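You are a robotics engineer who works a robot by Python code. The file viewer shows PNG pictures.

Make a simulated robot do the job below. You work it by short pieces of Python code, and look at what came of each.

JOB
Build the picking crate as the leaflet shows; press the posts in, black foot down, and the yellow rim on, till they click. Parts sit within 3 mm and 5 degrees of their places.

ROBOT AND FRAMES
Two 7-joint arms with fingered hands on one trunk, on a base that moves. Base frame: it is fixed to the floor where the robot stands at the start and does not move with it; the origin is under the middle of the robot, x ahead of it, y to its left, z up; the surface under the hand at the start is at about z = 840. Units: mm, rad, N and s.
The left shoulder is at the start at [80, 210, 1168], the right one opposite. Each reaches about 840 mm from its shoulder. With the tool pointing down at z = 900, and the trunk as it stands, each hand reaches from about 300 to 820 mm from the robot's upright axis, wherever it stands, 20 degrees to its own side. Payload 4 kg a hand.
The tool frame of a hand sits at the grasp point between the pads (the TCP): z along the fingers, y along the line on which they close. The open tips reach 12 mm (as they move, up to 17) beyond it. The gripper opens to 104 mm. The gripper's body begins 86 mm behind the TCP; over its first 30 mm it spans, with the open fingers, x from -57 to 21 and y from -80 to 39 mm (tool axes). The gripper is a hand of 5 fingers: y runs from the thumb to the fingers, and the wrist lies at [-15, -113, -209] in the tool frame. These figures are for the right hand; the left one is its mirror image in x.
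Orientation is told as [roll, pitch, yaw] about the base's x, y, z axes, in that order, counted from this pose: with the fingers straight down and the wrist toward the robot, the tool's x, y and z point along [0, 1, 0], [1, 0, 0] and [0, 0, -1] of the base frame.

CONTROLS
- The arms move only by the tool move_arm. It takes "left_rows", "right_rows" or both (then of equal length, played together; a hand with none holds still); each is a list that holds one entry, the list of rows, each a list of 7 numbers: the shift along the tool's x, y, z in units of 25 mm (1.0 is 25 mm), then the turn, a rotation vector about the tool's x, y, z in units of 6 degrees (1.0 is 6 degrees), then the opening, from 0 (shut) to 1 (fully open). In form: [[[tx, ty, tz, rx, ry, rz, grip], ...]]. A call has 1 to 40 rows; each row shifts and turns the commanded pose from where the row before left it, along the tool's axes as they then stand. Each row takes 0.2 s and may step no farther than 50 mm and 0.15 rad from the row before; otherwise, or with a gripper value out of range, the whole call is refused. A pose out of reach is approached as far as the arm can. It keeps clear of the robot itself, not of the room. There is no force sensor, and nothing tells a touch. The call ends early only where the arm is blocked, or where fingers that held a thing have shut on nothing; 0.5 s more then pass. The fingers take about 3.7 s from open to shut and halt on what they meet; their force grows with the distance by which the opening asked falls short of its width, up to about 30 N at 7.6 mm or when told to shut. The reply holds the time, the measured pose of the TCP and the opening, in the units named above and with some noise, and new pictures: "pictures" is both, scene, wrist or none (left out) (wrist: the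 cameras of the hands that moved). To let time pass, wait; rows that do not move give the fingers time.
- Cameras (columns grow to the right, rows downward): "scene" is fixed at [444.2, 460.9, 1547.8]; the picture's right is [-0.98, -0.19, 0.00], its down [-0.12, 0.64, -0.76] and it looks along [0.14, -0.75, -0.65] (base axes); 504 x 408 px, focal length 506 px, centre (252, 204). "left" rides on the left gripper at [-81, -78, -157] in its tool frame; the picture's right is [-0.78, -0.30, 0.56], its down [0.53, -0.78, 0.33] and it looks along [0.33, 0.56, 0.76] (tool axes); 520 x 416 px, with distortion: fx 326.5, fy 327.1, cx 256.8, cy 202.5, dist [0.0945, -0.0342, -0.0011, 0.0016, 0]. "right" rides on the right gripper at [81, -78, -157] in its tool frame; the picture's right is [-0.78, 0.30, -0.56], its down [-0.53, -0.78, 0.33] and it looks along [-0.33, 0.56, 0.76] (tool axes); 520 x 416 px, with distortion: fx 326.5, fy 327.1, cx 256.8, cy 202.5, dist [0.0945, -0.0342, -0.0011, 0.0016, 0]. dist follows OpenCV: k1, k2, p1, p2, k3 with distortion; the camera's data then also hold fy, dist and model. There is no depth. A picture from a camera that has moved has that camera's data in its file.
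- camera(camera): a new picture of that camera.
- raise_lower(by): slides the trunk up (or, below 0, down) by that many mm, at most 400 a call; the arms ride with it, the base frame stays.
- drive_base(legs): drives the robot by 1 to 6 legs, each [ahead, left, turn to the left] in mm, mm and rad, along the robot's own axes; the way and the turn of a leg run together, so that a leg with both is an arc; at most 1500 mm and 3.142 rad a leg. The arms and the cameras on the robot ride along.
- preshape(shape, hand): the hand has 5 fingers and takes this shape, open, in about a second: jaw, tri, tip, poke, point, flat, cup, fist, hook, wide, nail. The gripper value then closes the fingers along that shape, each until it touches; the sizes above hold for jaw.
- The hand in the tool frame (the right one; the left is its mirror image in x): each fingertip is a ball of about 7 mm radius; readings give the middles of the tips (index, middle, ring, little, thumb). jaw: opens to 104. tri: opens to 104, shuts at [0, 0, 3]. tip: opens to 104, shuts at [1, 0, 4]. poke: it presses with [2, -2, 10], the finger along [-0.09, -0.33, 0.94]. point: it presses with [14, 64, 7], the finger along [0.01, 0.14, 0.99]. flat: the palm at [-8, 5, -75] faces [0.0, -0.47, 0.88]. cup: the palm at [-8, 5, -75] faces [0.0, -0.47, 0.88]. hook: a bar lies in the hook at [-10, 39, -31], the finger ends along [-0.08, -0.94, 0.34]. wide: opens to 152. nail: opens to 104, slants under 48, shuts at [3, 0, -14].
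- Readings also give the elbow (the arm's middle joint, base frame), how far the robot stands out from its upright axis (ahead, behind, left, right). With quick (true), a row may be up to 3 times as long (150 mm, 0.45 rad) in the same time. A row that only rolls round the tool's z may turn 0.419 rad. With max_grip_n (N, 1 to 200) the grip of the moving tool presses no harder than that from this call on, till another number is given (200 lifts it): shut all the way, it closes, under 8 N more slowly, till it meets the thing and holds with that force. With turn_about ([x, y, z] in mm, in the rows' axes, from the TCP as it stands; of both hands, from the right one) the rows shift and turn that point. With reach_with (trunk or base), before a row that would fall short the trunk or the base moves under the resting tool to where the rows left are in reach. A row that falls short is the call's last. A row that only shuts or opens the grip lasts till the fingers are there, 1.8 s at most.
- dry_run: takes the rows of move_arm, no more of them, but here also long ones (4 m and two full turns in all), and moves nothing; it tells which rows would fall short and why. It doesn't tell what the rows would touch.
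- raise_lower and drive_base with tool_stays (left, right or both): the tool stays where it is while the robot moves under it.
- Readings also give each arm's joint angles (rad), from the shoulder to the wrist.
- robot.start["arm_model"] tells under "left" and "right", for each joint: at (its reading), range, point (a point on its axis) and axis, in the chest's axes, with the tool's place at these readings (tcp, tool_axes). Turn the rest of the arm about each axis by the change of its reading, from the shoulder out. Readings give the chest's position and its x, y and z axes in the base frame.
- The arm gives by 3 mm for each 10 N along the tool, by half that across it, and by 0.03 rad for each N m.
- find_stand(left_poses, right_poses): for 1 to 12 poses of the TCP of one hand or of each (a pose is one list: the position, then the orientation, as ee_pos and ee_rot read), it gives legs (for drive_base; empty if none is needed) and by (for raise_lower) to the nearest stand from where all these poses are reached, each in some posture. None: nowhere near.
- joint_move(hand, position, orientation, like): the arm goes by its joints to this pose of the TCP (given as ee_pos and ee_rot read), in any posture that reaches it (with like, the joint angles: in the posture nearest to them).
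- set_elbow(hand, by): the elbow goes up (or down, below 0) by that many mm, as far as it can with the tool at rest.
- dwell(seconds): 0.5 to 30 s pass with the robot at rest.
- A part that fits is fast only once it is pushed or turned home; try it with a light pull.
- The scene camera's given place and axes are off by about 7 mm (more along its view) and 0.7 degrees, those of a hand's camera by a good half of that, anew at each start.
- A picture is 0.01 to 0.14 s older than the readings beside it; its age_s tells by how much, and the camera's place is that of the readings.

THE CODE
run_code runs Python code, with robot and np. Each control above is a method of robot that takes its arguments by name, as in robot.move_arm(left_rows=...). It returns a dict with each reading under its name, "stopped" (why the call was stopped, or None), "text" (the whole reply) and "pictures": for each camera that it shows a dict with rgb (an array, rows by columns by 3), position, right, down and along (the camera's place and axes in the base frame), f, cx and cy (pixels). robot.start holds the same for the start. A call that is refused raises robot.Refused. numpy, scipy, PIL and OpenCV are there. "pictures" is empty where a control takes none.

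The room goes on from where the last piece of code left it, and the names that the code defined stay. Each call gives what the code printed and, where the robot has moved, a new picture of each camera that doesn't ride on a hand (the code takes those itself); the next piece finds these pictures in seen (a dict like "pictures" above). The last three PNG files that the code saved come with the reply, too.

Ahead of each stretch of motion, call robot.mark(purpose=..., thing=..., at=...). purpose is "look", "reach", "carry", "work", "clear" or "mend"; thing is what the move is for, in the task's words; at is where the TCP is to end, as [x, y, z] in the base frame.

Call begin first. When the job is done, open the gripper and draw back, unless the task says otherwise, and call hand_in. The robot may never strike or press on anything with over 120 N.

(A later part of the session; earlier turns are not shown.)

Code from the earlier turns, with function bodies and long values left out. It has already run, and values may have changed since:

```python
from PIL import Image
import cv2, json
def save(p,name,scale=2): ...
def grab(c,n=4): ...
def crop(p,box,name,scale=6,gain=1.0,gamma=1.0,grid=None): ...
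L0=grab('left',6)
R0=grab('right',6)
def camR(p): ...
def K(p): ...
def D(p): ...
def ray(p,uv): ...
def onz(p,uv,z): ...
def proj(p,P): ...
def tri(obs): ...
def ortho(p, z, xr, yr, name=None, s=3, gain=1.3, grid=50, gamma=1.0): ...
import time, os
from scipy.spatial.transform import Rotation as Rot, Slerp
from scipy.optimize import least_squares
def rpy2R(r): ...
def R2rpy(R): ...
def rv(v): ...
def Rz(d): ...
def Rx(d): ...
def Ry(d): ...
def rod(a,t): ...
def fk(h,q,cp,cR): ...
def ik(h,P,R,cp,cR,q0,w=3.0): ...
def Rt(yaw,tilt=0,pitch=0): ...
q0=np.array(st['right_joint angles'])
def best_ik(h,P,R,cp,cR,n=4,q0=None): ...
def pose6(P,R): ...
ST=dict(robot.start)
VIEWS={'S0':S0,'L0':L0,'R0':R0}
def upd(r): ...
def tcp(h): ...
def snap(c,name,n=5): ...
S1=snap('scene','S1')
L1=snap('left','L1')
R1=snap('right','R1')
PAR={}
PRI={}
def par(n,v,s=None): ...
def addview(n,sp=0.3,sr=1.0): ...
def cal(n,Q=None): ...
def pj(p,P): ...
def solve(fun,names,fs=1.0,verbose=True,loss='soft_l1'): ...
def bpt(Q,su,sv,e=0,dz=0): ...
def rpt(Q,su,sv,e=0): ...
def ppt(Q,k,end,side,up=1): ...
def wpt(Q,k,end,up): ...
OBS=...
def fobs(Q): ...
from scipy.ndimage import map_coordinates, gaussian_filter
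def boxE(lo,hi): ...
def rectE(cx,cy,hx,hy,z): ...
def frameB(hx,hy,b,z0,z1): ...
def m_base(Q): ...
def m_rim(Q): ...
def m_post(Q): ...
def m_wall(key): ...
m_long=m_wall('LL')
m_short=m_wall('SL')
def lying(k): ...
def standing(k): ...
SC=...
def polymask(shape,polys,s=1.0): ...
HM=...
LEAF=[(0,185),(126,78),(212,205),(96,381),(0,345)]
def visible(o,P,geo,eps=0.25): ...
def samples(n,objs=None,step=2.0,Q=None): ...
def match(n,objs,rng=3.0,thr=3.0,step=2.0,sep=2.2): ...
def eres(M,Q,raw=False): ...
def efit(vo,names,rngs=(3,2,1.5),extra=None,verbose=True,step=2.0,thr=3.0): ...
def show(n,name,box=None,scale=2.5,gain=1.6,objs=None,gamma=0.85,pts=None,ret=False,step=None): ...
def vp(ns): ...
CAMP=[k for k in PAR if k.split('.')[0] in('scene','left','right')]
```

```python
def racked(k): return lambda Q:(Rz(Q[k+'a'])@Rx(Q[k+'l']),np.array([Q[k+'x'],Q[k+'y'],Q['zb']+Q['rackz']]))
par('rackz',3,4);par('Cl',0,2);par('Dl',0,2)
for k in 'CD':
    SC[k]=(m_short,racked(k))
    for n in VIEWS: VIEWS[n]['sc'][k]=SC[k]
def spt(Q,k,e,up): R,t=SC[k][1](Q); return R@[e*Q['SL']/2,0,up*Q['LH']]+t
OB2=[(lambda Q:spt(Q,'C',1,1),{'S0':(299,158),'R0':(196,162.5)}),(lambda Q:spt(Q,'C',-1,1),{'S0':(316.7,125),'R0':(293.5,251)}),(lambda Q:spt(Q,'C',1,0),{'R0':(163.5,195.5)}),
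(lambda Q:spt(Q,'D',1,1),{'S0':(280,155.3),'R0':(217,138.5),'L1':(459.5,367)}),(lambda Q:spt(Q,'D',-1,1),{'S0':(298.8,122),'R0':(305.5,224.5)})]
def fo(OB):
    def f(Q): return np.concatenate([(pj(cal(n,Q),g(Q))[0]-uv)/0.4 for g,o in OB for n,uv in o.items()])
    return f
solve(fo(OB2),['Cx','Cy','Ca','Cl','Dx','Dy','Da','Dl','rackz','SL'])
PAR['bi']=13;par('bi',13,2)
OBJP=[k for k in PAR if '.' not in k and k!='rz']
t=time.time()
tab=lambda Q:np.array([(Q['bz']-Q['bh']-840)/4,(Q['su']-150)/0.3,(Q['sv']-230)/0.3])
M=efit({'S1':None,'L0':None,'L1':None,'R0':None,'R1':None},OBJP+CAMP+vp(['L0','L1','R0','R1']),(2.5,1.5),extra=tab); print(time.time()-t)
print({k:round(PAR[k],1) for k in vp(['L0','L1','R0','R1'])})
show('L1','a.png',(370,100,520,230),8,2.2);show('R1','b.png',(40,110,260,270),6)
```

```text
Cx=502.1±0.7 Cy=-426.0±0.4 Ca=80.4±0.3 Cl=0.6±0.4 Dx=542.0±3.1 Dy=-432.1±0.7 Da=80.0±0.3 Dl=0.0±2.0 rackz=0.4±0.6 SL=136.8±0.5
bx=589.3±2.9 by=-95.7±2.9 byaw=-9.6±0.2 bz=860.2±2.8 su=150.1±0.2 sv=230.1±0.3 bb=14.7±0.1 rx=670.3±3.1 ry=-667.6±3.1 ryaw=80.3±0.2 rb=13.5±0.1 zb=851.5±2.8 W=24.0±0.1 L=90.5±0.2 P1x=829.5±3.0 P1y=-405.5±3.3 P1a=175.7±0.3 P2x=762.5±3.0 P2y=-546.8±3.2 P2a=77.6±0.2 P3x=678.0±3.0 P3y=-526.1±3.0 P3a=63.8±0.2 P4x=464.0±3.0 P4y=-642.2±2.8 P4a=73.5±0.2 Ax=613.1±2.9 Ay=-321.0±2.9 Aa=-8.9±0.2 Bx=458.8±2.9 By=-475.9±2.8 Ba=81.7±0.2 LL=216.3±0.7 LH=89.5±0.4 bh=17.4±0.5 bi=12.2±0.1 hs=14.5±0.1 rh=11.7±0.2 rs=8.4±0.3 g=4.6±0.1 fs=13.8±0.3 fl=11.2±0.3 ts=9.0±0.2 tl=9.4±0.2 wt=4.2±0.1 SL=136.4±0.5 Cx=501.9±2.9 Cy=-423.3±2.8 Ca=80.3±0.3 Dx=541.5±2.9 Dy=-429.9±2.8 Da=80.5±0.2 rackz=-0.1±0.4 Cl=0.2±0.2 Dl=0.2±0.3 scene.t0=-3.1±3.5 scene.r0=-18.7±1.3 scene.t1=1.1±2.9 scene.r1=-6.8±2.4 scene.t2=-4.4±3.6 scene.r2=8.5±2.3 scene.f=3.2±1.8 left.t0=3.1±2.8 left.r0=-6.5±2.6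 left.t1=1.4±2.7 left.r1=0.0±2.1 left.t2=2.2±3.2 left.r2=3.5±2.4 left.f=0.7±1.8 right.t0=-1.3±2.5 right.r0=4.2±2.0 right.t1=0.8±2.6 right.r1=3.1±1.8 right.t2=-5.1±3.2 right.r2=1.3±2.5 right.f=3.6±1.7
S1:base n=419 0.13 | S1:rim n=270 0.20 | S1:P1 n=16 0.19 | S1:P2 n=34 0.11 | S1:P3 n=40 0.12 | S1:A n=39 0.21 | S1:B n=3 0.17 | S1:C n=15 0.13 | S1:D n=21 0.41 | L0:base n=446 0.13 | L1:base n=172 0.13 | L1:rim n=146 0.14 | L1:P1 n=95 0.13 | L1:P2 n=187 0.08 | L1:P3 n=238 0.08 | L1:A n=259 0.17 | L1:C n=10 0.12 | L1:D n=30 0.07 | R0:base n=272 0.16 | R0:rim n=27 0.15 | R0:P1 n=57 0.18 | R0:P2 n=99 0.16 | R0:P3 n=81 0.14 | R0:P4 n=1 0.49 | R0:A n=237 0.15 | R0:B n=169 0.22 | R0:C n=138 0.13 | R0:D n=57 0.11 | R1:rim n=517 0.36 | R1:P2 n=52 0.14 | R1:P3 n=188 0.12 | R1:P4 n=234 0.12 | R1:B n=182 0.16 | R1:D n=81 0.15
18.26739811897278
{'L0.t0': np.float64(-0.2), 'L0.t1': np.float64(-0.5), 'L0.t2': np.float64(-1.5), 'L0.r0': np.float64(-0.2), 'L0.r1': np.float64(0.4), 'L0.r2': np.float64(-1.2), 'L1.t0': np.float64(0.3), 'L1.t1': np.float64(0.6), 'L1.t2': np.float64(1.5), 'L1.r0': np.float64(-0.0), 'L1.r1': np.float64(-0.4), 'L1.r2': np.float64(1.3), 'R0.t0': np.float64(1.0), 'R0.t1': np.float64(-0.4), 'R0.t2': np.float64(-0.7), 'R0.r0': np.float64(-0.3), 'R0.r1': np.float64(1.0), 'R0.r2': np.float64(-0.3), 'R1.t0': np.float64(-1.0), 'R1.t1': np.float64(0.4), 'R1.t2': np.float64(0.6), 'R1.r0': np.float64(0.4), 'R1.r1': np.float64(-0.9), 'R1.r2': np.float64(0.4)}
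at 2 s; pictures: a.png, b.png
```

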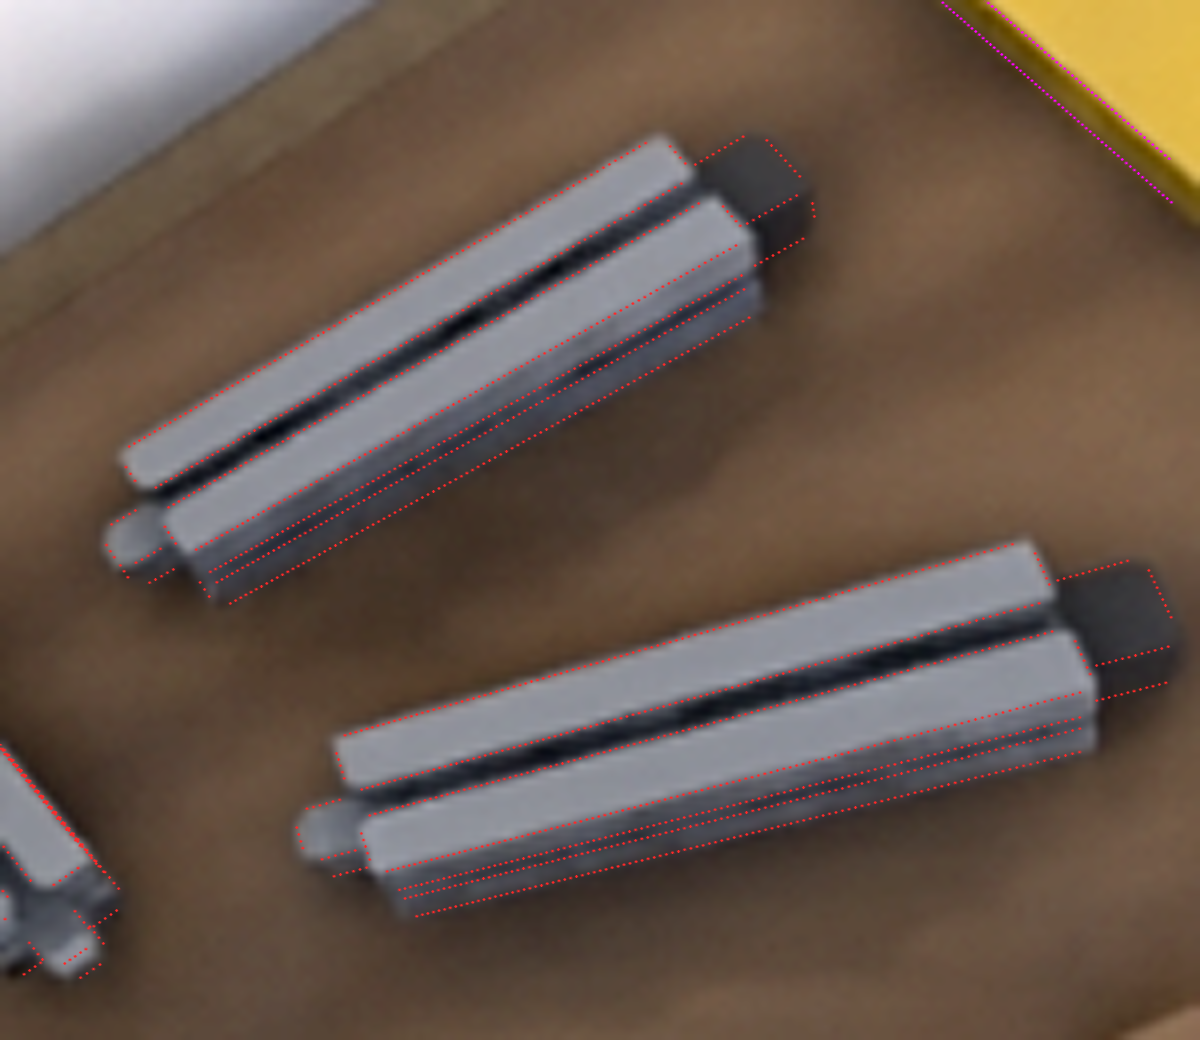

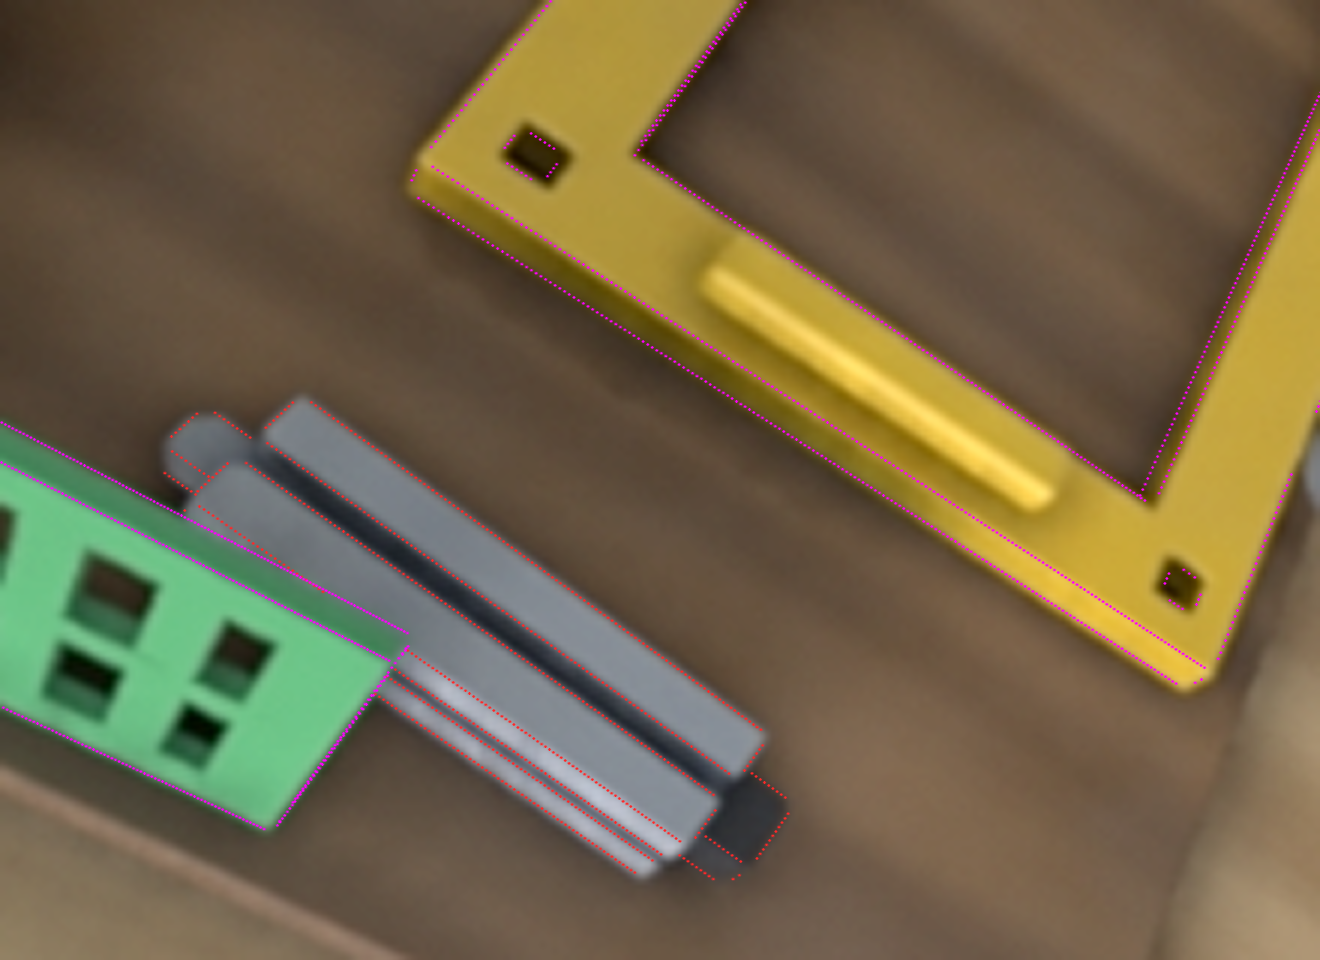

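```python
def m_rim2(Q):
    hx,hy,b,bi=Q['su']/2,Q['sv']/2,Q['rb'],Q['ri']
    E=boxE((-hx-b,-hy-b,-Q['rh']),(hx+b,hy+b,0))+rectE(0,0,hx-bi,hy-bi,0)+rectE(0,0,hx-bi,hy-bi,-Q['rh'])
    for a in(-1,1):
        for c in(-1,1): E+=rectE(a*hx,c*hy,Q['rs']/2,Q['rs']/2,0)
    return E,frameB(hx+(b-bi)/2,hy+(b-bi)/2,(b+bi)/2,-Q['rh'],0)+[((-41,c*hy-6,0),(41,c*hy+6,9)) for c in(-1,1)]
m_rim=m_rim2;par('ri',12,1);par('rb',15,1);par('rs',9.5,2)
SC['rim']=(m_rim,SC['rim'][1])
for n in VIEWS: VIEWS[n]['sc']['rim']=SC['rim']
OBJP.append('ri')
M=efit({'S1':None,'L0':None,'L1':None,'R0':None,'R1':None},OBJP+CAMP+vp(['L0','L1','R0','R1']),(2,1.5),extra=tab)
def tips(n,h):
    s=VIEWS[n]['st'];return np.array(s[h+'_fingertips'])@rpy2R(s[h+'_ee_rot']).T+s[h+'_ee_pos']
def showtips(n,h,name,box,scale,gain=2):
    im=show(n,None,box,scale,gain,objs=[],ret=True);p=cal(n)
    for P in tips(n,h):
        d=P-p['position'];d/=np.linalg.norm(d);a=np.cross(d,[0,0,1.]);a/=np.linalg.norm(a);b=np.cross(d,a);th=np.linspace(0,6.28,40)[:,None]
        for u in pj(p,P+7*(a*np.cos(th)+b*np.sin(th))): cv2.circle(im,tuple(((u-box[:2]+.5)*scale).round().astype(int)),1,(0,255,255),-1)
    Image.fromarray(im).save(name)
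showtips('R1','right','a.png',(180,150,360,410),5);showtips('S0','left','b.png',(160,100,300,190),9);showtips('L1','left','c.png',(150,150,330,410),5)
```

```text
bx=590.8±2.9 by=-96.2±2.9 byaw=-9.4±0.2 bz=859.2±2.8 su=150.0±0.2 sv=230.1±0.3 bb=14.8±0.1 rx=673.6±3.1 ry=-671.4±3.1 ryaw=80.3±0.2 rb=15.0±0.1 zb=850.2±2.8 W=24.2±0.1 L=91.4±0.2 P1x=833.4±3.0 P1y=-406.3±3.3 P1a=175.8±0.3 P2x=766.5±3.0 P2y=-548.9±3.2 P2a=77.9±0.2 P3x=681.3±3.0 P3y=-528.2±3.0 P3a=64.0±0.2 P4x=465.4±3.0 P4y=-645.6±2.8 P4a=73.6±0.2 Ax=615.3±2.9 Ay=-321.7±2.9 Aa=-8.8±0.2 Bx=460.4±2.9 By=-477.5±2.8 Ba=81.5±0.2 LL=216.9±0.7 LH=90.4±0.4 bh=17.4±0.5 bi=12.1±0.1 hs=14.5±0.1 rh=11.7±0.2 rs=9.9±0.2 g=4.6±0.1 fs=13.9±0.3 fl=11.2±0.3 ts=9.1±0.2 tl=9.6±0.2 wt=4.2±0.1 SL=137.2±0.4 Cx=504.1±2.9 Cy=-424.7±2.8 Ca=80.6±0.3 Dx=543.9±2.9 Dy=-431.4±2.8 Da=80.6±0.2 rackz=0.1±0.4 Cl=0.1±0.2 Dl=-0.1±0.3 ri=12.0±0.1 scene.t0=-2.2±3.5 scene.r0=-15.8±1.3 scene.t1=4.1±2.9 scene.r1=-9.6±2.4 scene.t2=-0.8±3.6 scene.r2=7.6±2.3 scene.f=0.2±1.8 left.t0=2.2±2.7 left.r0=-6.1±2.5 left.t1=0.5±2.7 left.r1=1.0±2.1 left.t2=3.1±3.2 left.r2=-0.1±2.4 left.f=0.3±1.8 right.t0=0.8±2.5 right.r0=2.9±2.0 right.t1=-0.0±2.6 right.r1=3.9±1.7 right.t2=-4.6±3.2 right.r2=-0.7±2.4 right.f=1.2±1.6
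S1:base n=422 0.14 | S1:rim n=288 0.13 | S1:P1 n=16 0.09 | S1:P2 n=35 0.11 | S1:P3 n=40 0.12 | S1:A n=38 0.18 | S1:B n=3 0.02 | S1:C n=15 0.05 | S1:D n=21 0.26 | L0:base n=446 0.12 | L1:base n=153 0.13 | L1:rim n=150 0.15 | L1:P1 n=94 0.11 | L1:P2 n=188 0.08 | L1:P3 n=239 0.08 | L1:A n=257 0.16 | L1:C n=10 0.06 | L1:D n=30 0.03 | R0:base n=273 0.16 | R0:rim n=26 0.10 | R0:P1 n=58 0.19 | R0:P2 n=102 0.15 | R0:P3 n=81 0.13 | R0:P4 n=2 0.41 | R0:A n=239 0.16 | R0:B n=169 0.13 | R0:C n=137 0.13 | R0:D n=56 0.13 | R1:rim n=538 0.18 | R1:P2 n=47 0.10 | R1:P3 n=189 0.13 | R1:P4 n=237 0.12 | R1:B n=181 0.10 | R1:D n=79 0.13
at 2 s; pictures: a.png, b.png, c.png
```

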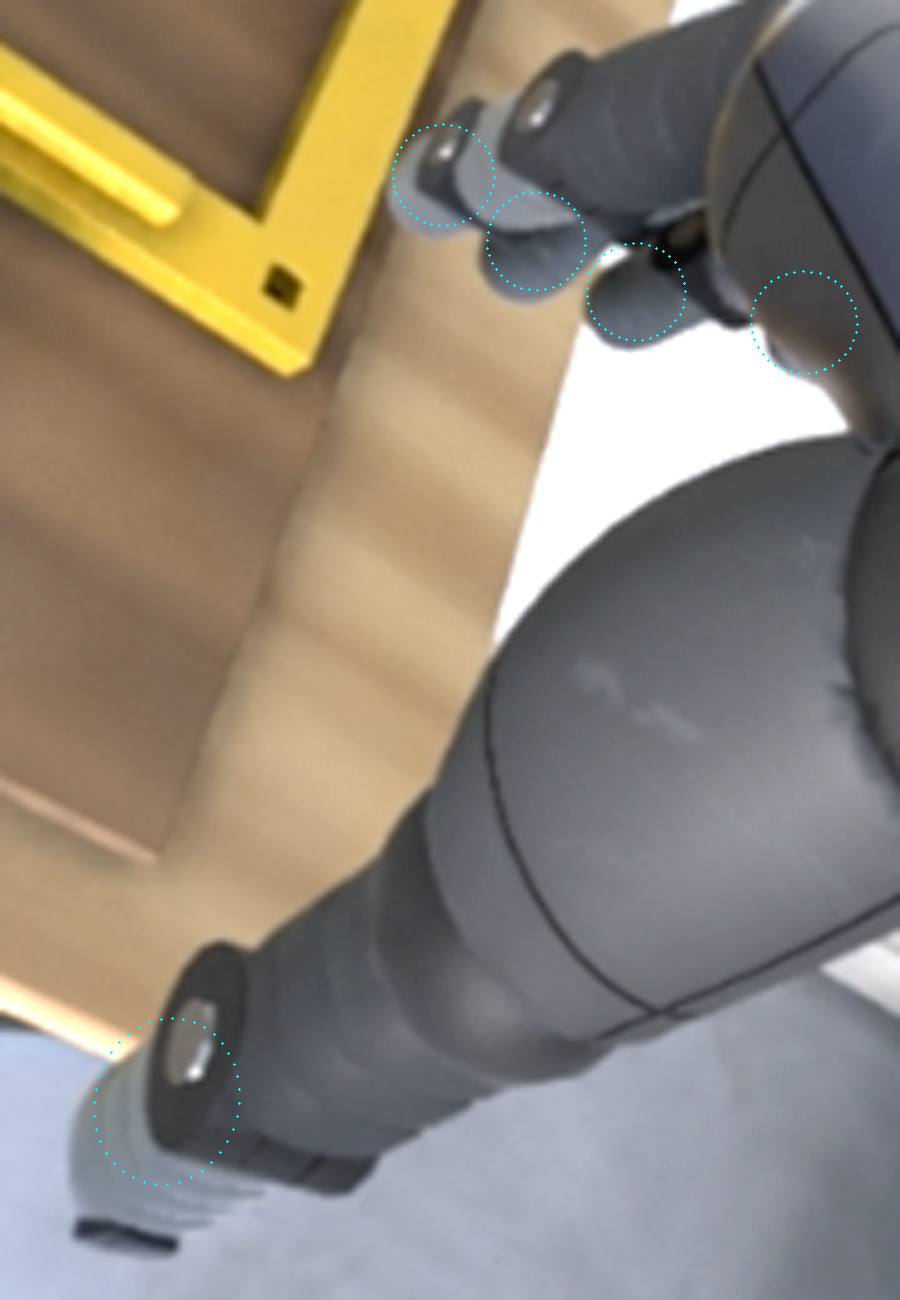

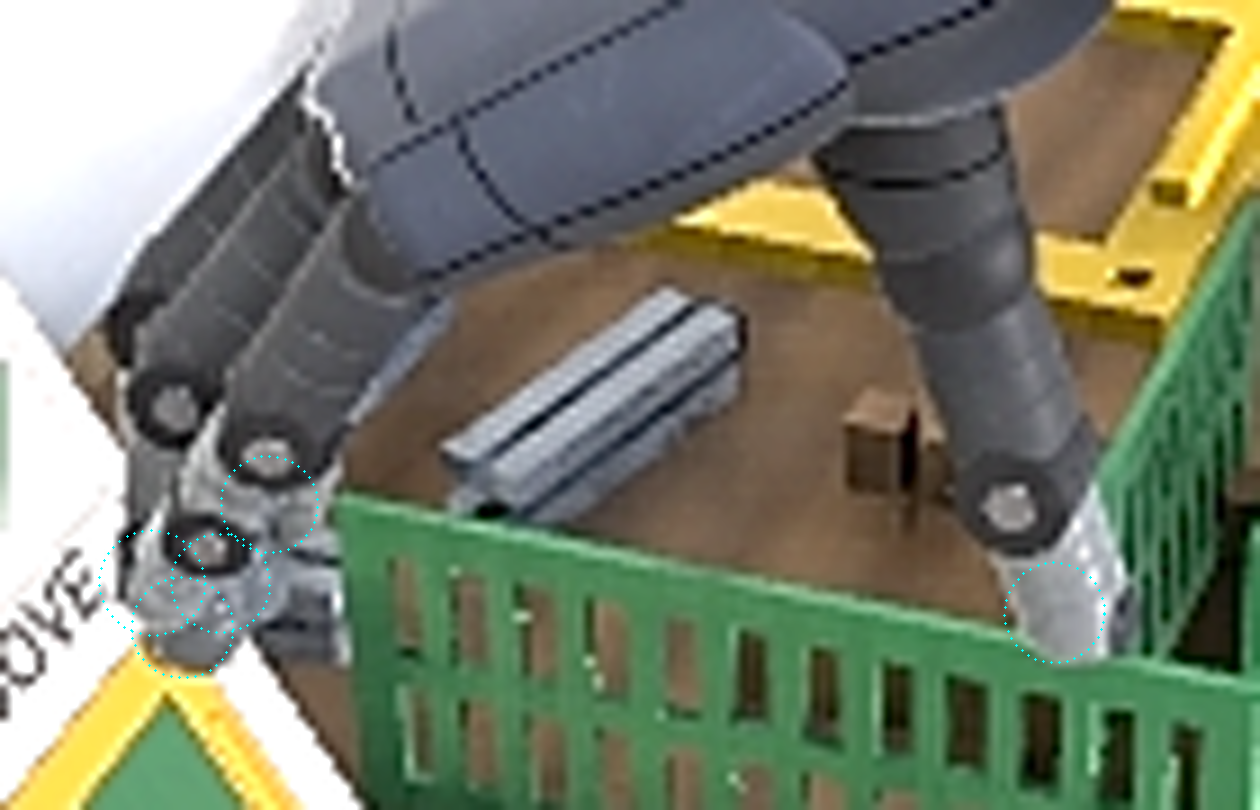

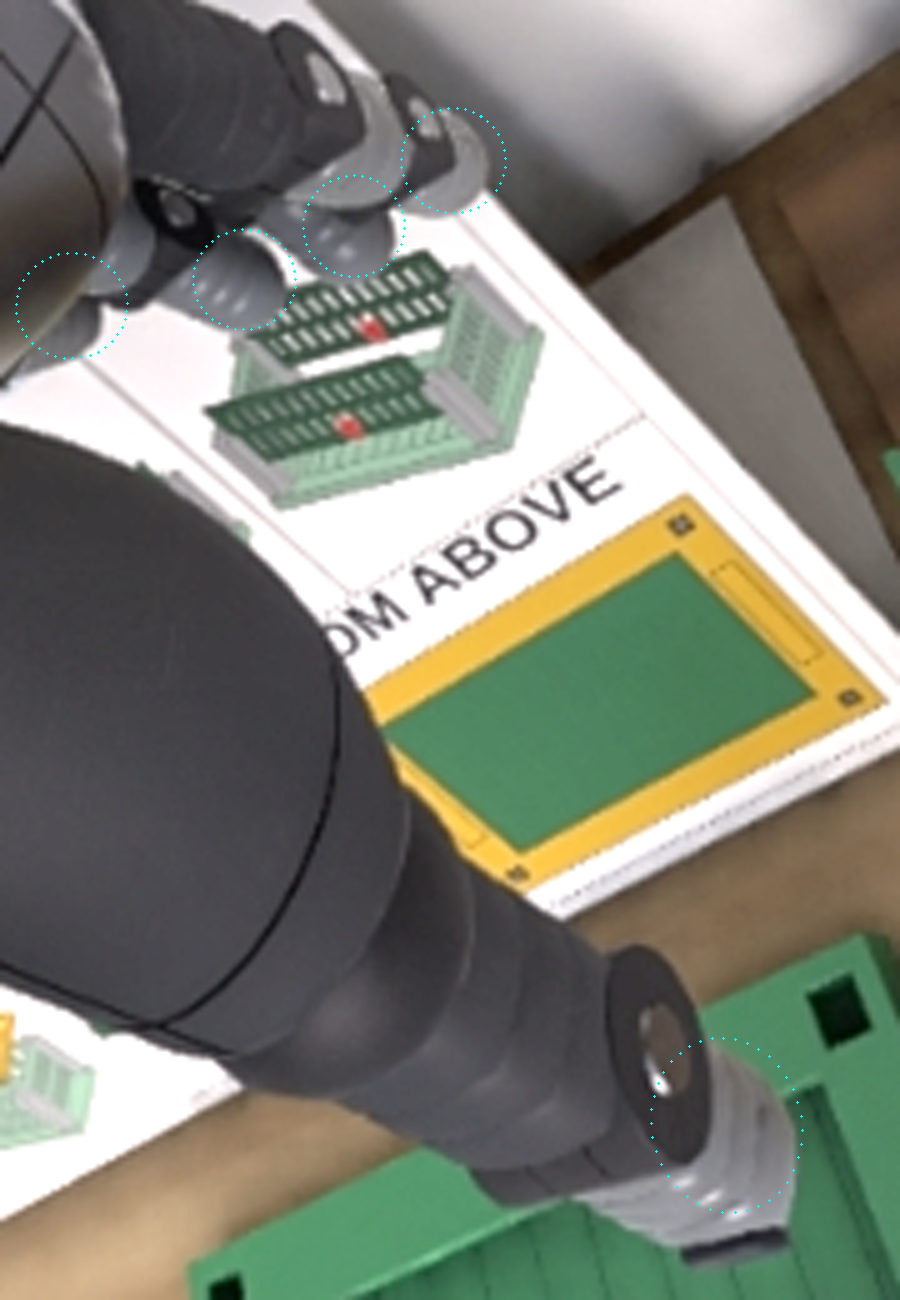

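```python
def toolx(n,h,uv,x):
    s=VIEWS[n]['st'];R=rpy2R(s[h+'_ee_rot']);o,d=ray(cal(n),uv);o=(o-s[h+'_ee_pos'])@R;d=d@R;return o+d*(x-o[0])/d[0]
for nm,uv,x in [('lPIP',(189.4,150.2),50),('rPIP',(178.8,144.6),36),('rDIP',(182.6,160.3),36),('thIP',(271.8,155.8),9),('thbase',(260,116),0),('lknuckle',(201,127),48),('th mid',(264,133),0)]: print(nm,toolx('S0','left',uv,x))
for nm,uv,x in [('iPIP',(287.5,171),14),('iDIP',(268.5,179.5),14),('thIP',(217.5,358),9),('thbase',(325,290),0),('thbase2',(360,275),0),('iknuckle',(345,175),10)]: print(nm,toolx('R1','right',uv,x))
def hand_sph(h,gap=104,tri=False,ft=None):
    S=[((-15,-113,-209),55),((-15,-80,-165),47),((-15,-52,-128),42),((81,-78,-157),24),((86,-86,-168),24),((50,-78,-157),20)]
    for x in(-39,-17,4):
        for y,z in[(-25,-105),(-3,-92),(20,-76)]: S.append(((x,y,z),19))
    def seg(a,b,r0,r1,n):
        for t in np.linspace(0,1,n): S.append((tuple(np.array(a)*(1-t)+np.array(b)*t),r0*(1-t)+r1*t))
    for i,(x,z) in enumerate([(6,4),(-11,4),(-28,0),(-43,-15)]):
        y=gap/2+7 if(not tri or i<2) else 59
        if ft is not None: x,y,z=ft[i]; x=x if h=='right' else -x
        pip=(x,45+(y-7)*0.36,-35 if i<3 else -40);seg((x,33,-68),pip,10,9,4);seg(pip,(x,y,z),9,7,7)
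    t=(0,-gap/2-7,3) if ft is None else (ft[4][0]*(1 if h=='right' else -1),ft[4][1],ft[4][2])
    seg((3,-32,-88),(0,t[1]-1,t[2]-12),18,9.5,8);S.append((t,8))
    C=np.array([s[0] for s in S],float);r=np.array([s[1] for s in S],float)
    if h=='left': C[:,0]*=-1
    return C,r
def arm_sph(h,q,cp=None,cR=None):
    cp=np.array(ST['chest position']) if cp is None else cp; cR=np.array(ST['chest axes']).T if cR is None else cR
    _,_,pts,_=fk(h,q,cp,cR);C=[];r=[]
    for a,b,r0,r1 in[(pts[1],pts[3],62,58),(pts[3],pts[4],60,48),(pts[4],pts[5],48,50)]:
        for t in np.linspace(0,1,6): C.append(a*(1-t)+b*t);r.append(r0*(1-t)+r1*t)
    return np.array(C),np.array(r)
def drawsph(n,C,r,name,scale=2.5):
    im=show(n,None,None,scale,1.4,objs=[],ret=True);p=cal(n)
    for c,rr,u in zip(C,r,pj(p,C)): cv2.circle(im,tuple(((u+.5)*scale).round().astype(int)),int(rr*p['f']/((c-p['position'])@p['along'])*scale),(0,255,255),1)
    Image.fromarray(im).save(name)
s=VIEWS['S0']['st'];Cs=[];rs=[]
for h in['left','right']:
    C,r=hand_sph(h);Cs.append(C@rpy2R(s[h+'_ee_rot']).T+s[h+'_ee_pos']);rs.append(r)
    C,r=arm_sph(h,s[h+'_joint angles'],np.array(s['chest position']),np.array(s['chest axes']).T);Cs.append(C);rs.append(r)
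drawsph('S0',np.vstack(Cs),np.concatenate(rs),'a.png')
for nm,o in [('bl',{'S0':(96,379),'L0':(253,244.5),'L1':(144,397)}),('br',{'S0':(210,205),'R0':(180,76.5),'L1':(343.5,292.5)}),('tr',{'S0':(125.5,80),'L1':(193,131.5)})]:
    print(nm,tri([(cal(n),uv) for n,uv in o.items()]))
print('table far edge',onz(cal('L1'),(320,166),842),onz(cal('L1'),(470,62),842),onz(cal('R1'),(322,126),842))
```

```text
lPIP [ 50.   36.  -47.3]
rPIP [ 36.   53.5 -43.5]
rDIP [ 36.   51.2 -20.7]
thIP [  9.  -54.  -21.3]
thbase [  0.  -37.9 -70.4]
lknuckle [ 48.   20.  -79.2]
th mid [  0.  -42.7 -47.2]
iPIP [ 14.   44.5 -33.5]
iDIP [ 14.   48.8 -12.8]
thIP [  9.  -56.6 -17.1]
thbase [  0.  -27.5 -67.6]
thbase2 [  0.  -24.1 -83.9]
iknuckle [ 10.   20.1 -77.7]
bl (array([761.2, 118.9, 845.9]), [0.6, 0.8, 0.8])
br (array([ 690.3, -295.5,  845.9]), [0.3, 0.3, 0.3])
tr (array([ 838.7, -320.7, 1106.5]), [0.2, 0.2])
table far edge [ 881.8 -386.6  842. ] [ 842.9 -631.4  842. ] [ 799.  -873.5  842. ]
at 2 s; pictures: a.png
```

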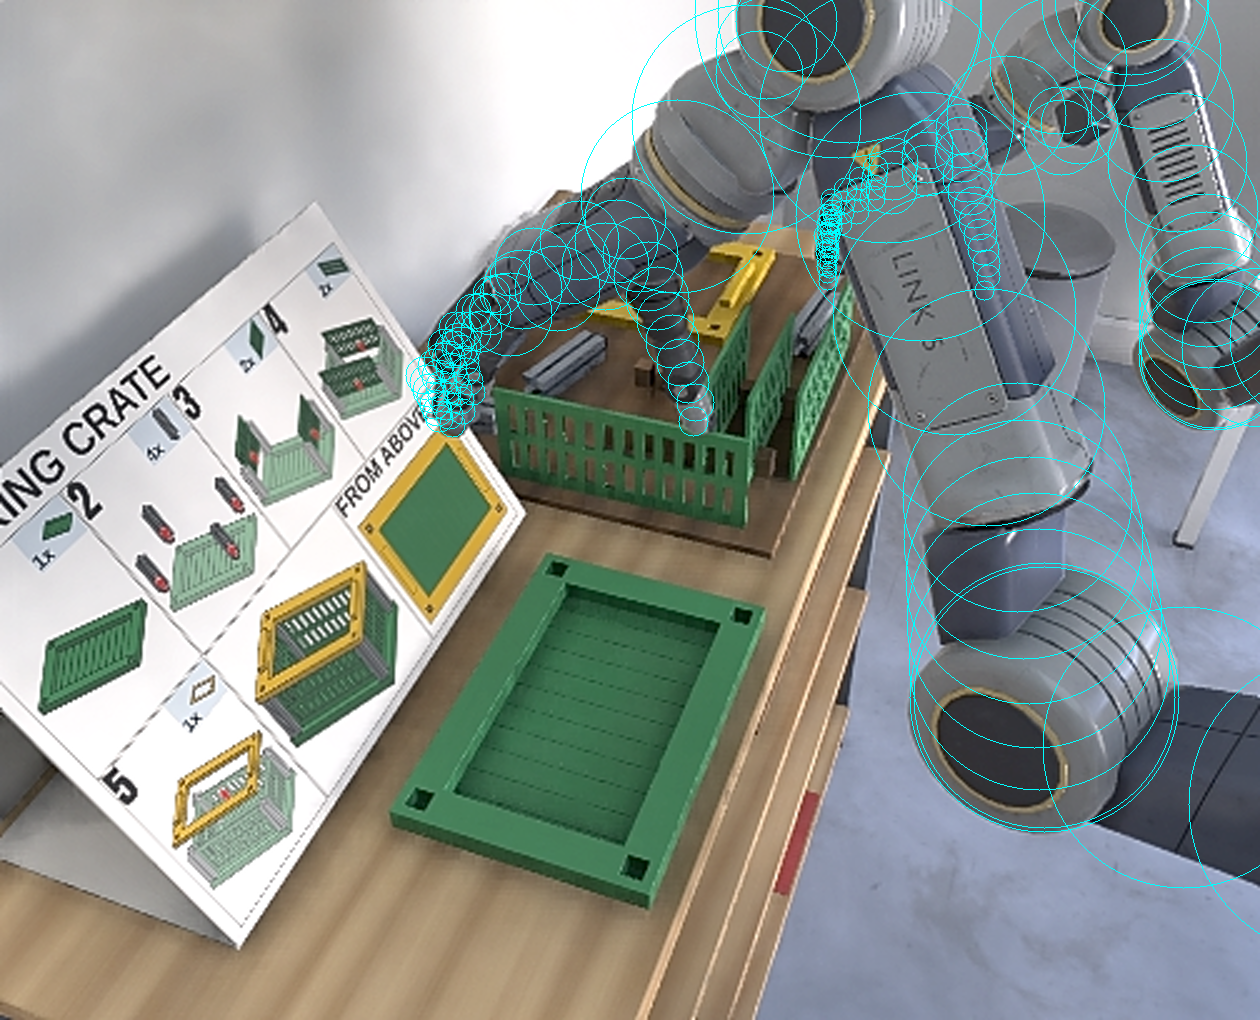

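```python
def fixed_geo():
    bl,br,tr=np.array([761.2,118.9,845.9]),np.array([690.3,-295.5,845.9]),np.array([838.7,-320.7,1106.5])
    a=bl-br;la=np.linalg.norm(a);a/=la;b=tr-br;lb=np.linalg.norm(b);b-=a*(a@b);b/=np.linalg.norm(b)
    G={'leaflet':(np.array([a,b,np.cross(a,b)]).T,br,[((0,0,-2),(la,lb,6))])}
    Rb=Rz(-9.4);zb=PAR['zb']
    G['table']=(Rb,np.zeros(3),[((483,-712,100),(937,305,zb-8))]);G['board']=(Rb,np.zeros(3),[((518,-655,800),(915,-205,zb))])
    G['room']=(Rb,np.zeros(3),[((950,-2000,0),(1000,2000,2500))])
    G['rack']=(Rb,np.array([PAR['Dx'],PAR['Dy'],zb]),[((-55,s*40-9,0),(95,s*40+9,24)) for s in(-1,1)])
    return G
def geo(skip=(),sc=None):
    G=fixed_geo()
    for k,(m,pf) in (sc or SC).items(): G[k]=(*pf(PAR),m(PAR)[1])
    return {k:v for k,v in G.items() if k not in skip}
def clear(C,r,G):
    out={}
    for k,(R,t,B) in G.items():
        c=(C-t)@R;d=np.min([np.linalg.norm(np.maximum(np.maximum(np.array(lo)-c,c-np.array(hi)),0),axis=1) for lo,hi in B],0)-r;out[k]=(round(float(d.min())),int(d.argmin()))
    return sorted(out.items(),key=lambda x:x[1][0])
def hclear(P,R,gap,G,h='right',tri=True,n=3,ft=None):
    C,r=hand_sph(h,gap,tri,ft);return clear(C@R.T+P,r,G)[:n]
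def postgrasp(k,tilt,zg=78,up=3):
    R,t=SC[k][1](PAR);Rg=Rt(PAR[k+'a']-90,-tilt);return t+R@[0,0,zg]-Rg@[0,0,3.5],Rg
SOCK={'FL':(1,1),'NL':(-1,1),'FR':(1,-1),'NR':(-1,-1)}
cp=np.array(ST['chest position']);cR=np.array(ST['chest axes']).T
for k in['P3','P2','P1','P4']:
    for tilt in(0,15,25,35,45):
        P,R=postgrasp(k,tilt);q,e,mg=ik('right',P,R,cp,cR,q0)
        print(k,tilt,P,hclear(P,R,45,geo((k,'board','table')+(('P2','P3') if k=='P1' else ()))),round(e),round(mg,2))
for s,(a,b) in SOCK.items():
  for yw in(0,-90,90):
    for th in(90,75,65,55,45):
        R=Rt(PAR['byaw']+yw,th);P=bpt(PAR,a,b,0,78)-R@[0,0,3.5];q,e,mg=best_ik('right',P,R,cp,cR,3,q0)
        if e<5: print(s,yw,th,hclear(P,R,40,geo()),clear(*arm_sph('right',q),geo())[:1],round(mg,2),np.round(q,1))
```

```text
P3 0 [ 715.5 -458.1  865.8] [('P2', (-2, 45)), ('rack', (44, 65)), ('P1', (47, 25))] 0 0.76
P3 15 [ 715.9 -457.3  865.7] [('P2', (-1, 47)), ('A', (34, 3)), ('leaflet', (42, 3))] 0 0.63
P3 25 [ 716.2 -456.8  865.4] [('P2', (-1, 47)), ('leaflet', (23, 3)), ('A', (25, 3))] 0 0.54
P3 35 [ 716.4 -456.3  865.1] [('P2', (1, 47)), ('leaflet', (6, 3)), ('A', (14, 2))] 0 0.51
P3 45 [ 716.6 -455.9  864.7] [('leaflet', (-12, 3)), ('A', (-8, 2)), ('P2', (-2, 20))] 0 0.29
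P2 0 [ 782.9 -472.6  865.8] [('P3', (16, 66)), ('room', (29, 40)), ('P1', (44, 65))] 0 0.63
P2 15 [ 783.1 -471.7  865.7] [('P3', (15, 66)), ('leaflet', (24, 3)), ('room', (29, 40))] 0 0.53
P2 25 [ 783.2 -471.2  865.4] [('leaflet', (0, 3)), ('P3', (14, 65)), ('A', (16, 3))] 0 0.42
P2 35 [ 783.3 -470.7  865.1] [('leaflet', (-18, 3)), ('A', (9, 5)), ('P3', (14, 65))] 0 0.24
P2 45 [ 783.4 -470.2  864.7] [('leaflet', (-24, 4)), ('A', (6, 1)), ('P3', (14, 65))] 4 0.0
P1 0 [ 755.6 -400.6  865.8] [('A', (23, 18)), ('leaflet', (40, 18)), ('room', (59, 0))] 34 0.0
P1 15 [ 754.7 -400.5  865.7] [('A', (13, 17)), ('leaflet', (37, 18)), ('D', (81, 4))] 1 0.08
P1 25 [ 754.1 -400.5  865.4] [('A', (7, 17)), ('leaflet', (36, 18)), ('D', (48, 4))] 0 0.53
P1 35 [ 753.6 -400.5  865.1] [('A', (3, 18)), ('D', (20, 4)), ('leaflet', (32, 40))] 0 0.78
P1 45 [ 753.1 -400.4  864.7] [('A', (-1, 18)), ('D', (4, 4)), ('rack', (20, 3))] 0 0.94
P4 0 [ 487.5 -570.8  865.8] [('B', (-9, 60)), ('rim', (9, 47)), ('C', (57, 13))] 0 0.48
P4 15 [ 487.8 -569.9  865.7] [('B', (-7, 60)), ('rim', (11, 47)), ('C', (32, 13))] 0 0.42
P4 25 [ 487.9 -569.3  865.4] [('B', (-5, 59)), ('rim', (14, 47)), ('C', (14, 12))] 0 0.49
P4 35 [ 488.1 -568.8  865.1] [('B', (-10, 3)), ('C', (-4, 12)), ('D', (13, 14))] 0 0.54
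P4 45 [ 488.2 -568.4  864.7] [('B', (-17, 2)), ('C', (-13, 12)), ('D', (3, 14))] 0 0.55
FL 0 90 [('leaflet', (7, 51)), ('base', (8, 0)), ('table', (25, 0))] [('base', (13, 17))] 0.79 [-0.3  0.8 -0.9  0.8  0.6  0.1  1.6]
FL 0 75 [('leaflet', (14, 51)), ('base', (42, 8)), ('table', (51, 58))] [('A', (36, 15))] 0.93 [-0.5  0.7 -0.4  1.   0.6 -0.3  1.1]
FL 0 65 [('leaflet', (19, 51)), ('table', (57, 58)), ('base', (58, 8))] [('A', (49, 14))] 0.97 [-0.5  0.8 -0.4  1.   0.4 -0.5  1.3]
FL 0 55 [('leaflet', (23, 58)), ('table', (63, 58)), ('base', (63, 36))] [('A', (66, 13))] 0.96 [-0.5  0.9 -0.5  1.   0.3 -0.7  1.3]
FL 0 45 [('leaflet', (26, 58)), ('base', (64, 36)), ('table', (71, 47))] [('A', (103, 13))] 0.91 [-0.8  0.9 -0.   0.9 -0.  -0.9  1. ]
NL 0 90 [('base', (20, 7)), ('table', (37, 6)), ('board', (114, 0))] [('table', (58, 17))] 0.83 [-1.   0.3  0.1  1.4  0.2 -0.1  1.4]
NL 0 75 [('base', (38, 58)), ('table', (51, 58)), ('A', (136, 0))] [('table', (104, 17))] 1.09 [-0.7  0.4 -0.3  1.5 -0.1 -0.5  1.7]
NL 0 65 [('base', (45, 58)), ('table', (57, 58)), ('leaflet', (149, 51))] [('table', (131, 15))] 1.06 [-0.7  0.4 -0.3  1.5 -0.1 -0.7  1.6]
NL 0 55 [('base', (50, 47)), ('table', (63, 58)), ('leaflet', (153, 56))] [('table', (116, 6))] 1.04 [-0.6  0.6 -0.5  1.5 -0.1 -1.   1.6]
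NL 0 45 [('base', (55, 47)), ('table', (71, 47)), ('leaflet', (156, 58))] [('table', (114, 6))] 0.84 [-0.7  0.7 -0.5  1.5 -0.1 -1.2  1.5]
FR 0 90 [('C', (-51, 0)), ('D', (-36, 1)), ('B', (-28, 0))] [('C', (-45, 17))] 1.24 [-0.1  0.3 -0.1  1.3  1.5 -0.7  0.1]
FR 0 75 [('A', (-19, 7)), ('D', (-19, 1)), ('C', (-18, 0))] [('B', (-21, 16))] 1.11 [ 0.2  0.4 -0.6  1.5  1.1 -0.7  0.5]
FR 0 65 [('A', (-17, 7)), ('D', (8, 2)), ('C', (12, 1))] [('B', (10, 16))] 1.05 [ 0.3  0.5 -0.7  1.5  0.9 -0.8  0.7]
FR 0 55 [('A', (-2, 8)), ('leaflet', (22, 58)), ('D', (30, 2))] [('B', (32, 15))] 1.01 [ 0.3  0.6 -0.8  1.6  0.7 -0.9  0.9]
FR 0 45 [('A', (12, 8)), ('leaflet', (25, 58)), ('D', (53, 2))] [('B', (53, 14))] 1.0 [ 0.3  0.8 -1.   1.6  0.6 -1.   1.1]
FR -90 90 [('base', (16, 1)), ('table', (28, 0)), ('A', (29, 40))] [('base', (31, 17))] 0.59 [-1.3  0.8  0.7  0.8  1.1  1.4  0.1]
FR -90 75 [('A', (29, 40)), ('base', (42, 8)), ('table', (51, 58))] [('base', (78, 17))] 0.57 [-1.3  0.8  0.7  0.9  1.3  1.4 -0.2]
FR -90 65 [('A', (29, 40)), ('table', (57, 58)), ('board', (58, 58))] [('base', (109, 17))] 0.57 [-1.3  0.9  0.7  1.   1.4  1.4 -0.4]
FR -90 55 [('A', (29, 40)), ('table', (63, 58)), ('board', (63, 58))] [('base', (139, 17))] 0.54 [-1.3  1.   0.8  1.   1.4  1.5 -0.6]
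FR -90 45 [('A', (29, 51)), ('base', (64, 36)), ('board', (70, 47))] [('base', (165, 16))] 0.52 [-1.3  1.1  0.9  0.9 -1.7 -1.5  2.4]
NR 0 90 [('A', (5, 8)), ('board', (29, 7)), ('base', (29, 58))] [('table', (58, 17))] 0.74 [ 0.6 -0.2 -0.7  1.8  1.3 -0.8  0.1]
NR 0 75 [('A', (-2, 8)), ('B', (31, 2)), ('base', (38, 58))] [('B', (75, 17))] 0.6 [ 0.5 -0.2 -0.8  2.   0.9 -0.9  0.4]
NR 0 65 [('A', (-3, 8)), ('B', (42, 2)), ('base', (45, 58))] [('B', (90, 17))] 0.53 [ 0.5 -0.  -0.9  2.   0.6 -1.   0.7]
NR 0 55 [('A', (1, 8)), ('base', (50, 47)), ('C', (52, 8))] [('B', (109, 17))] 0.48 [ 0.5  0.1 -1.   2.1  0.4 -1.1  0.9]
NR 0 45 [('A', (13, 8)), ('base', (55, 47)), ('C', (59, 8))] [('B', (129, 16))] 0.47 [ 0.5  0.4 -1.2  2.1  0.3 -1.2  1.2]
NR -90 90 [('table', (43, 51)), ('A', (47, 47)), ('board', (49, 58))] [('table', (140, 17))] 0.19 [-1.5  0.5  0.4  1.2  1.4  1.8 -0. ]
NR -90 75 [('table', (51, 58)), ('A', (51, 47)), ('board', (57, 58))] [('table', (166, 17))] 0.18 [-1.5  0.5  0.4  1.3  1.5  1.8 -0.3]
NR -90 65 [('A', (54, 47)), ('table', (57, 58)), ('base', (62, 36))] [('table', (183, 17))] 0.3 [ 1.2 -0.8 -2.   1.4 -1.9 -1.5  2.7]
NR -90 55 [('A', (57, 47)), ('table', (63, 58)), ('base', (63, 36))] [('table', (199, 17))] 0.26 [ 1.3 -0.9 -2.   1.4 -1.9 -1.6  2.5]
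NR -90 45 [('A', (59, 47)), ('base', (64, 36)), ('table', (71, 47))] [('table', (214, 17))] 0.21 [-1.6  0.8  0.8  1.4 -1.6 -1.8  2.3]
NR 90 75 [('A', (-17, 0)), ('leaflet', (22, 0)), ('base', (38, 58))] [('A', (-11, 17))] 0.0 [-0.2  1.2 -1.2  0.1  2.3 -2.  -0.6]
NR 90 65 [('A', (11, 1)), ('leaflet', (45, 0)), ('base', (45, 58))] [('A', (24, 17))] 0.14 [-0.1  1.2 -1.1  0.4  2.2 -1.9 -0.6]
NR 90 55 [('A', (36, 2)), ('base', (50, 47)), ('table', (63, 58))] [('A', (57, 17))] 0.27 [-0.   1.2 -1.2  0.7  2.2 -1.7 -0.6]
NR 90 45 [('A', (51, 2)), ('base', (55, 47)), ('table', (71, 47))] [('B', (77, 7))] 0.39 [ 0.1  1.2 -1.2  0.9  2.1 -1.6 -0.6]
at 2 s; pictures: none, as the robot has not moved
```

```python
from scipy.interpolate import PchipInterpolator
CMD={h:[*tcp(h),1.0] for h in['left','right']}
def dense(h,wps,start=None):
    P0,R0_,g0=start or CMD[h];Ps=[P0];Rs=[R0_];gs=[g0]
    for P,R,g in wps: Ps.append(np.array(P,float));Rs.append(Rs[-1] if R is None else R);gs.append(gs[-1] if g is None else g/104.)
    d=[max(np.linalg.norm(Ps[i+1]-Ps[i])/45,Rot.from_matrix(Rs[i].T@Rs[i+1]).magnitude()/0.14,1e-3) for i in range(len(Ps)-1)]
    s=np.r_[0,np.cumsum(d)];f=PchipInterpolator(s,np.array(Ps));sl=Slerp(s,Rot.from_matrix(np.array(Rs)))
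    return (lambda u:(f(u*s[-1]),sl(np.clip(u*s[-1],0,s[-1])).as_matrix(),np.interp(u*s[-1],s,gs)))
def plan(h,wps,n=None,v=42,w=0.135,start=None,ease=True):
    f=dense(h,wps,start);u=np.linspace(0,1,401);P,R,g=f(u)
    c=np.maximum(np.linalg.norm(np.diff(P,axis=0),axis=1)/v,(Rot.from_matrix(R[:-1]).inv()*Rot.from_matrix(R[1:])).magnitude()/w)+1e-9;c=np.r_[0,np.cumsum(c)]
    def wts(n):
        k=np.arange(n);return np.minimum(1,np.minimum((k+1)/2.0,(n-k)/3.0)) if ease else np.ones(n)
    m=1
    while wts(m).sum()/wts(m).max()<c[-1]: m+=1
    n=max(n or 0,m);ww=wts(n);P,R,g=f(np.interp(np.cumsum(ww)/ww.sum()*c[-1],c,u))
    return list(zip(P,R,g))
def torows(h,seq,start=None):
    P,R,_=start or CMD[h];rows=[]
    for P2,R2,g in seq:
        rows.append([float(x) for x in np.r_[(P2-P)@R/25,Rot.from_matrix(R.T@R2).as_rotvec()/np.radians(6),np.clip(g,0,1)]]);P,R=P2,R2
    return [rows]
def status(h):
    P,R=tcp(h);print(h,'t',ST['time_s'],'pos',P,'err',P-CMD[h][0],'rot err',np.degrees(Rot.from_matrix(R@CMD[h][1].T).as_rotvec()).round(2).tolist(),'gap',ST[h+'_finger_gap'],'q',ST[h+'_joint angles'],'elbow',ST[h+'_elbow'])
def go(left=None,right=None,**kw):
    a={}
    if left: a['left_rows']=torows('left',left)
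    if right: a['right_rows']=torows('right',right)
    r=upd(robot.move_arm(**a,**kw))
    for h,s in(('left',left),('right',right)):
        if s:
            CMD[h]=[s[-1][0].copy(),s[-1][1].copy(),float(s[-1][2])];status(h)
            if r['stopped']: print(r['text']);CMD[h][:2]=tcp(h)
    return r
def dry(left=None,right=None):
    a={}
    if left: a['left_rows']=torows('left',left)
    if right: a['right_rows']=torows('right',right)
    return '\n'.join(l for l in robot.dry_run(**a)['text'].split('\n') if 'fingertips' not in l)
def inspose(s,yw,th,zg=78,dz=0):
    R=Rt(PAR['byaw']+yw,th);return bpt(PAR,*SOCK[s],0,zg+dz)-R@[0,0,3.5],R
Z=np.array([0,0,1.])
for k,tl,s,yw in[('P2',15,'FL',0),('P4',10,'NL',0),('P3',22,'FR',-90),('P1',20,'NR',-90),('P1',25,'NR',90)]:
    P,R=postgrasp(k,tl);Pi,Ri=inspose(s,yw,90-tl)
    mid=Rt(PAR['byaw']+yw/3,50)
    print(k,s,yw,dry(right=[(P+150*Z,R,.5),(P,R,.5),(P+170*Z,R,.5),((P+Pi)/2+[0,0,200],mid,.5),(Pi+100*Z,Ri,.5),(Pi,Ri,.5)]))
```

```text
P2 FL 0 right hand would fall short: row 4, 5, 6 (row 4: the arm would meet the other arm; short by 105.0 mm and 0.471 rad; another posture of the arm reaches the last pose; with reach_with the robot looks for a place from which the rows are in reach)
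P4 NL 0 right hand would fall short: row 5, 6 (row 5: the arm would meet the other arm; short by 300.0 mm and 0.524 rad; another posture of the arm reaches the last pose; with reach_with the robot looks for a place from which the rows are in reach)
P3 FR -90 right hand would fall short: row 1, 2, 3, 4, 5, 6 (row 1: the arm would meet the other arm; short by 50.0 mm and 0.052 rad; another posture of the arm reaches the last pose; with reach_with the robot looks for a place from which the rows are in reach)
P1 NR -90 right hand would fall short: row 5, 6 (row 5: the arm would meet the other arm; short by 124.0 mm and 0.768 rad; another posture of the arm reaches the last pose; with reach_with the robot looks for a place from which the rows are in reach)
P1 NR 90 right hand would fall short: row 5 (row 5: the arm would meet the other arm; short by 26.0 mm and 0.157 rad; another posture of the arm reaches the last pose; with reach_with the robot looks for a place from which the rows are in reach)
at 2 s; pictures: scene
```

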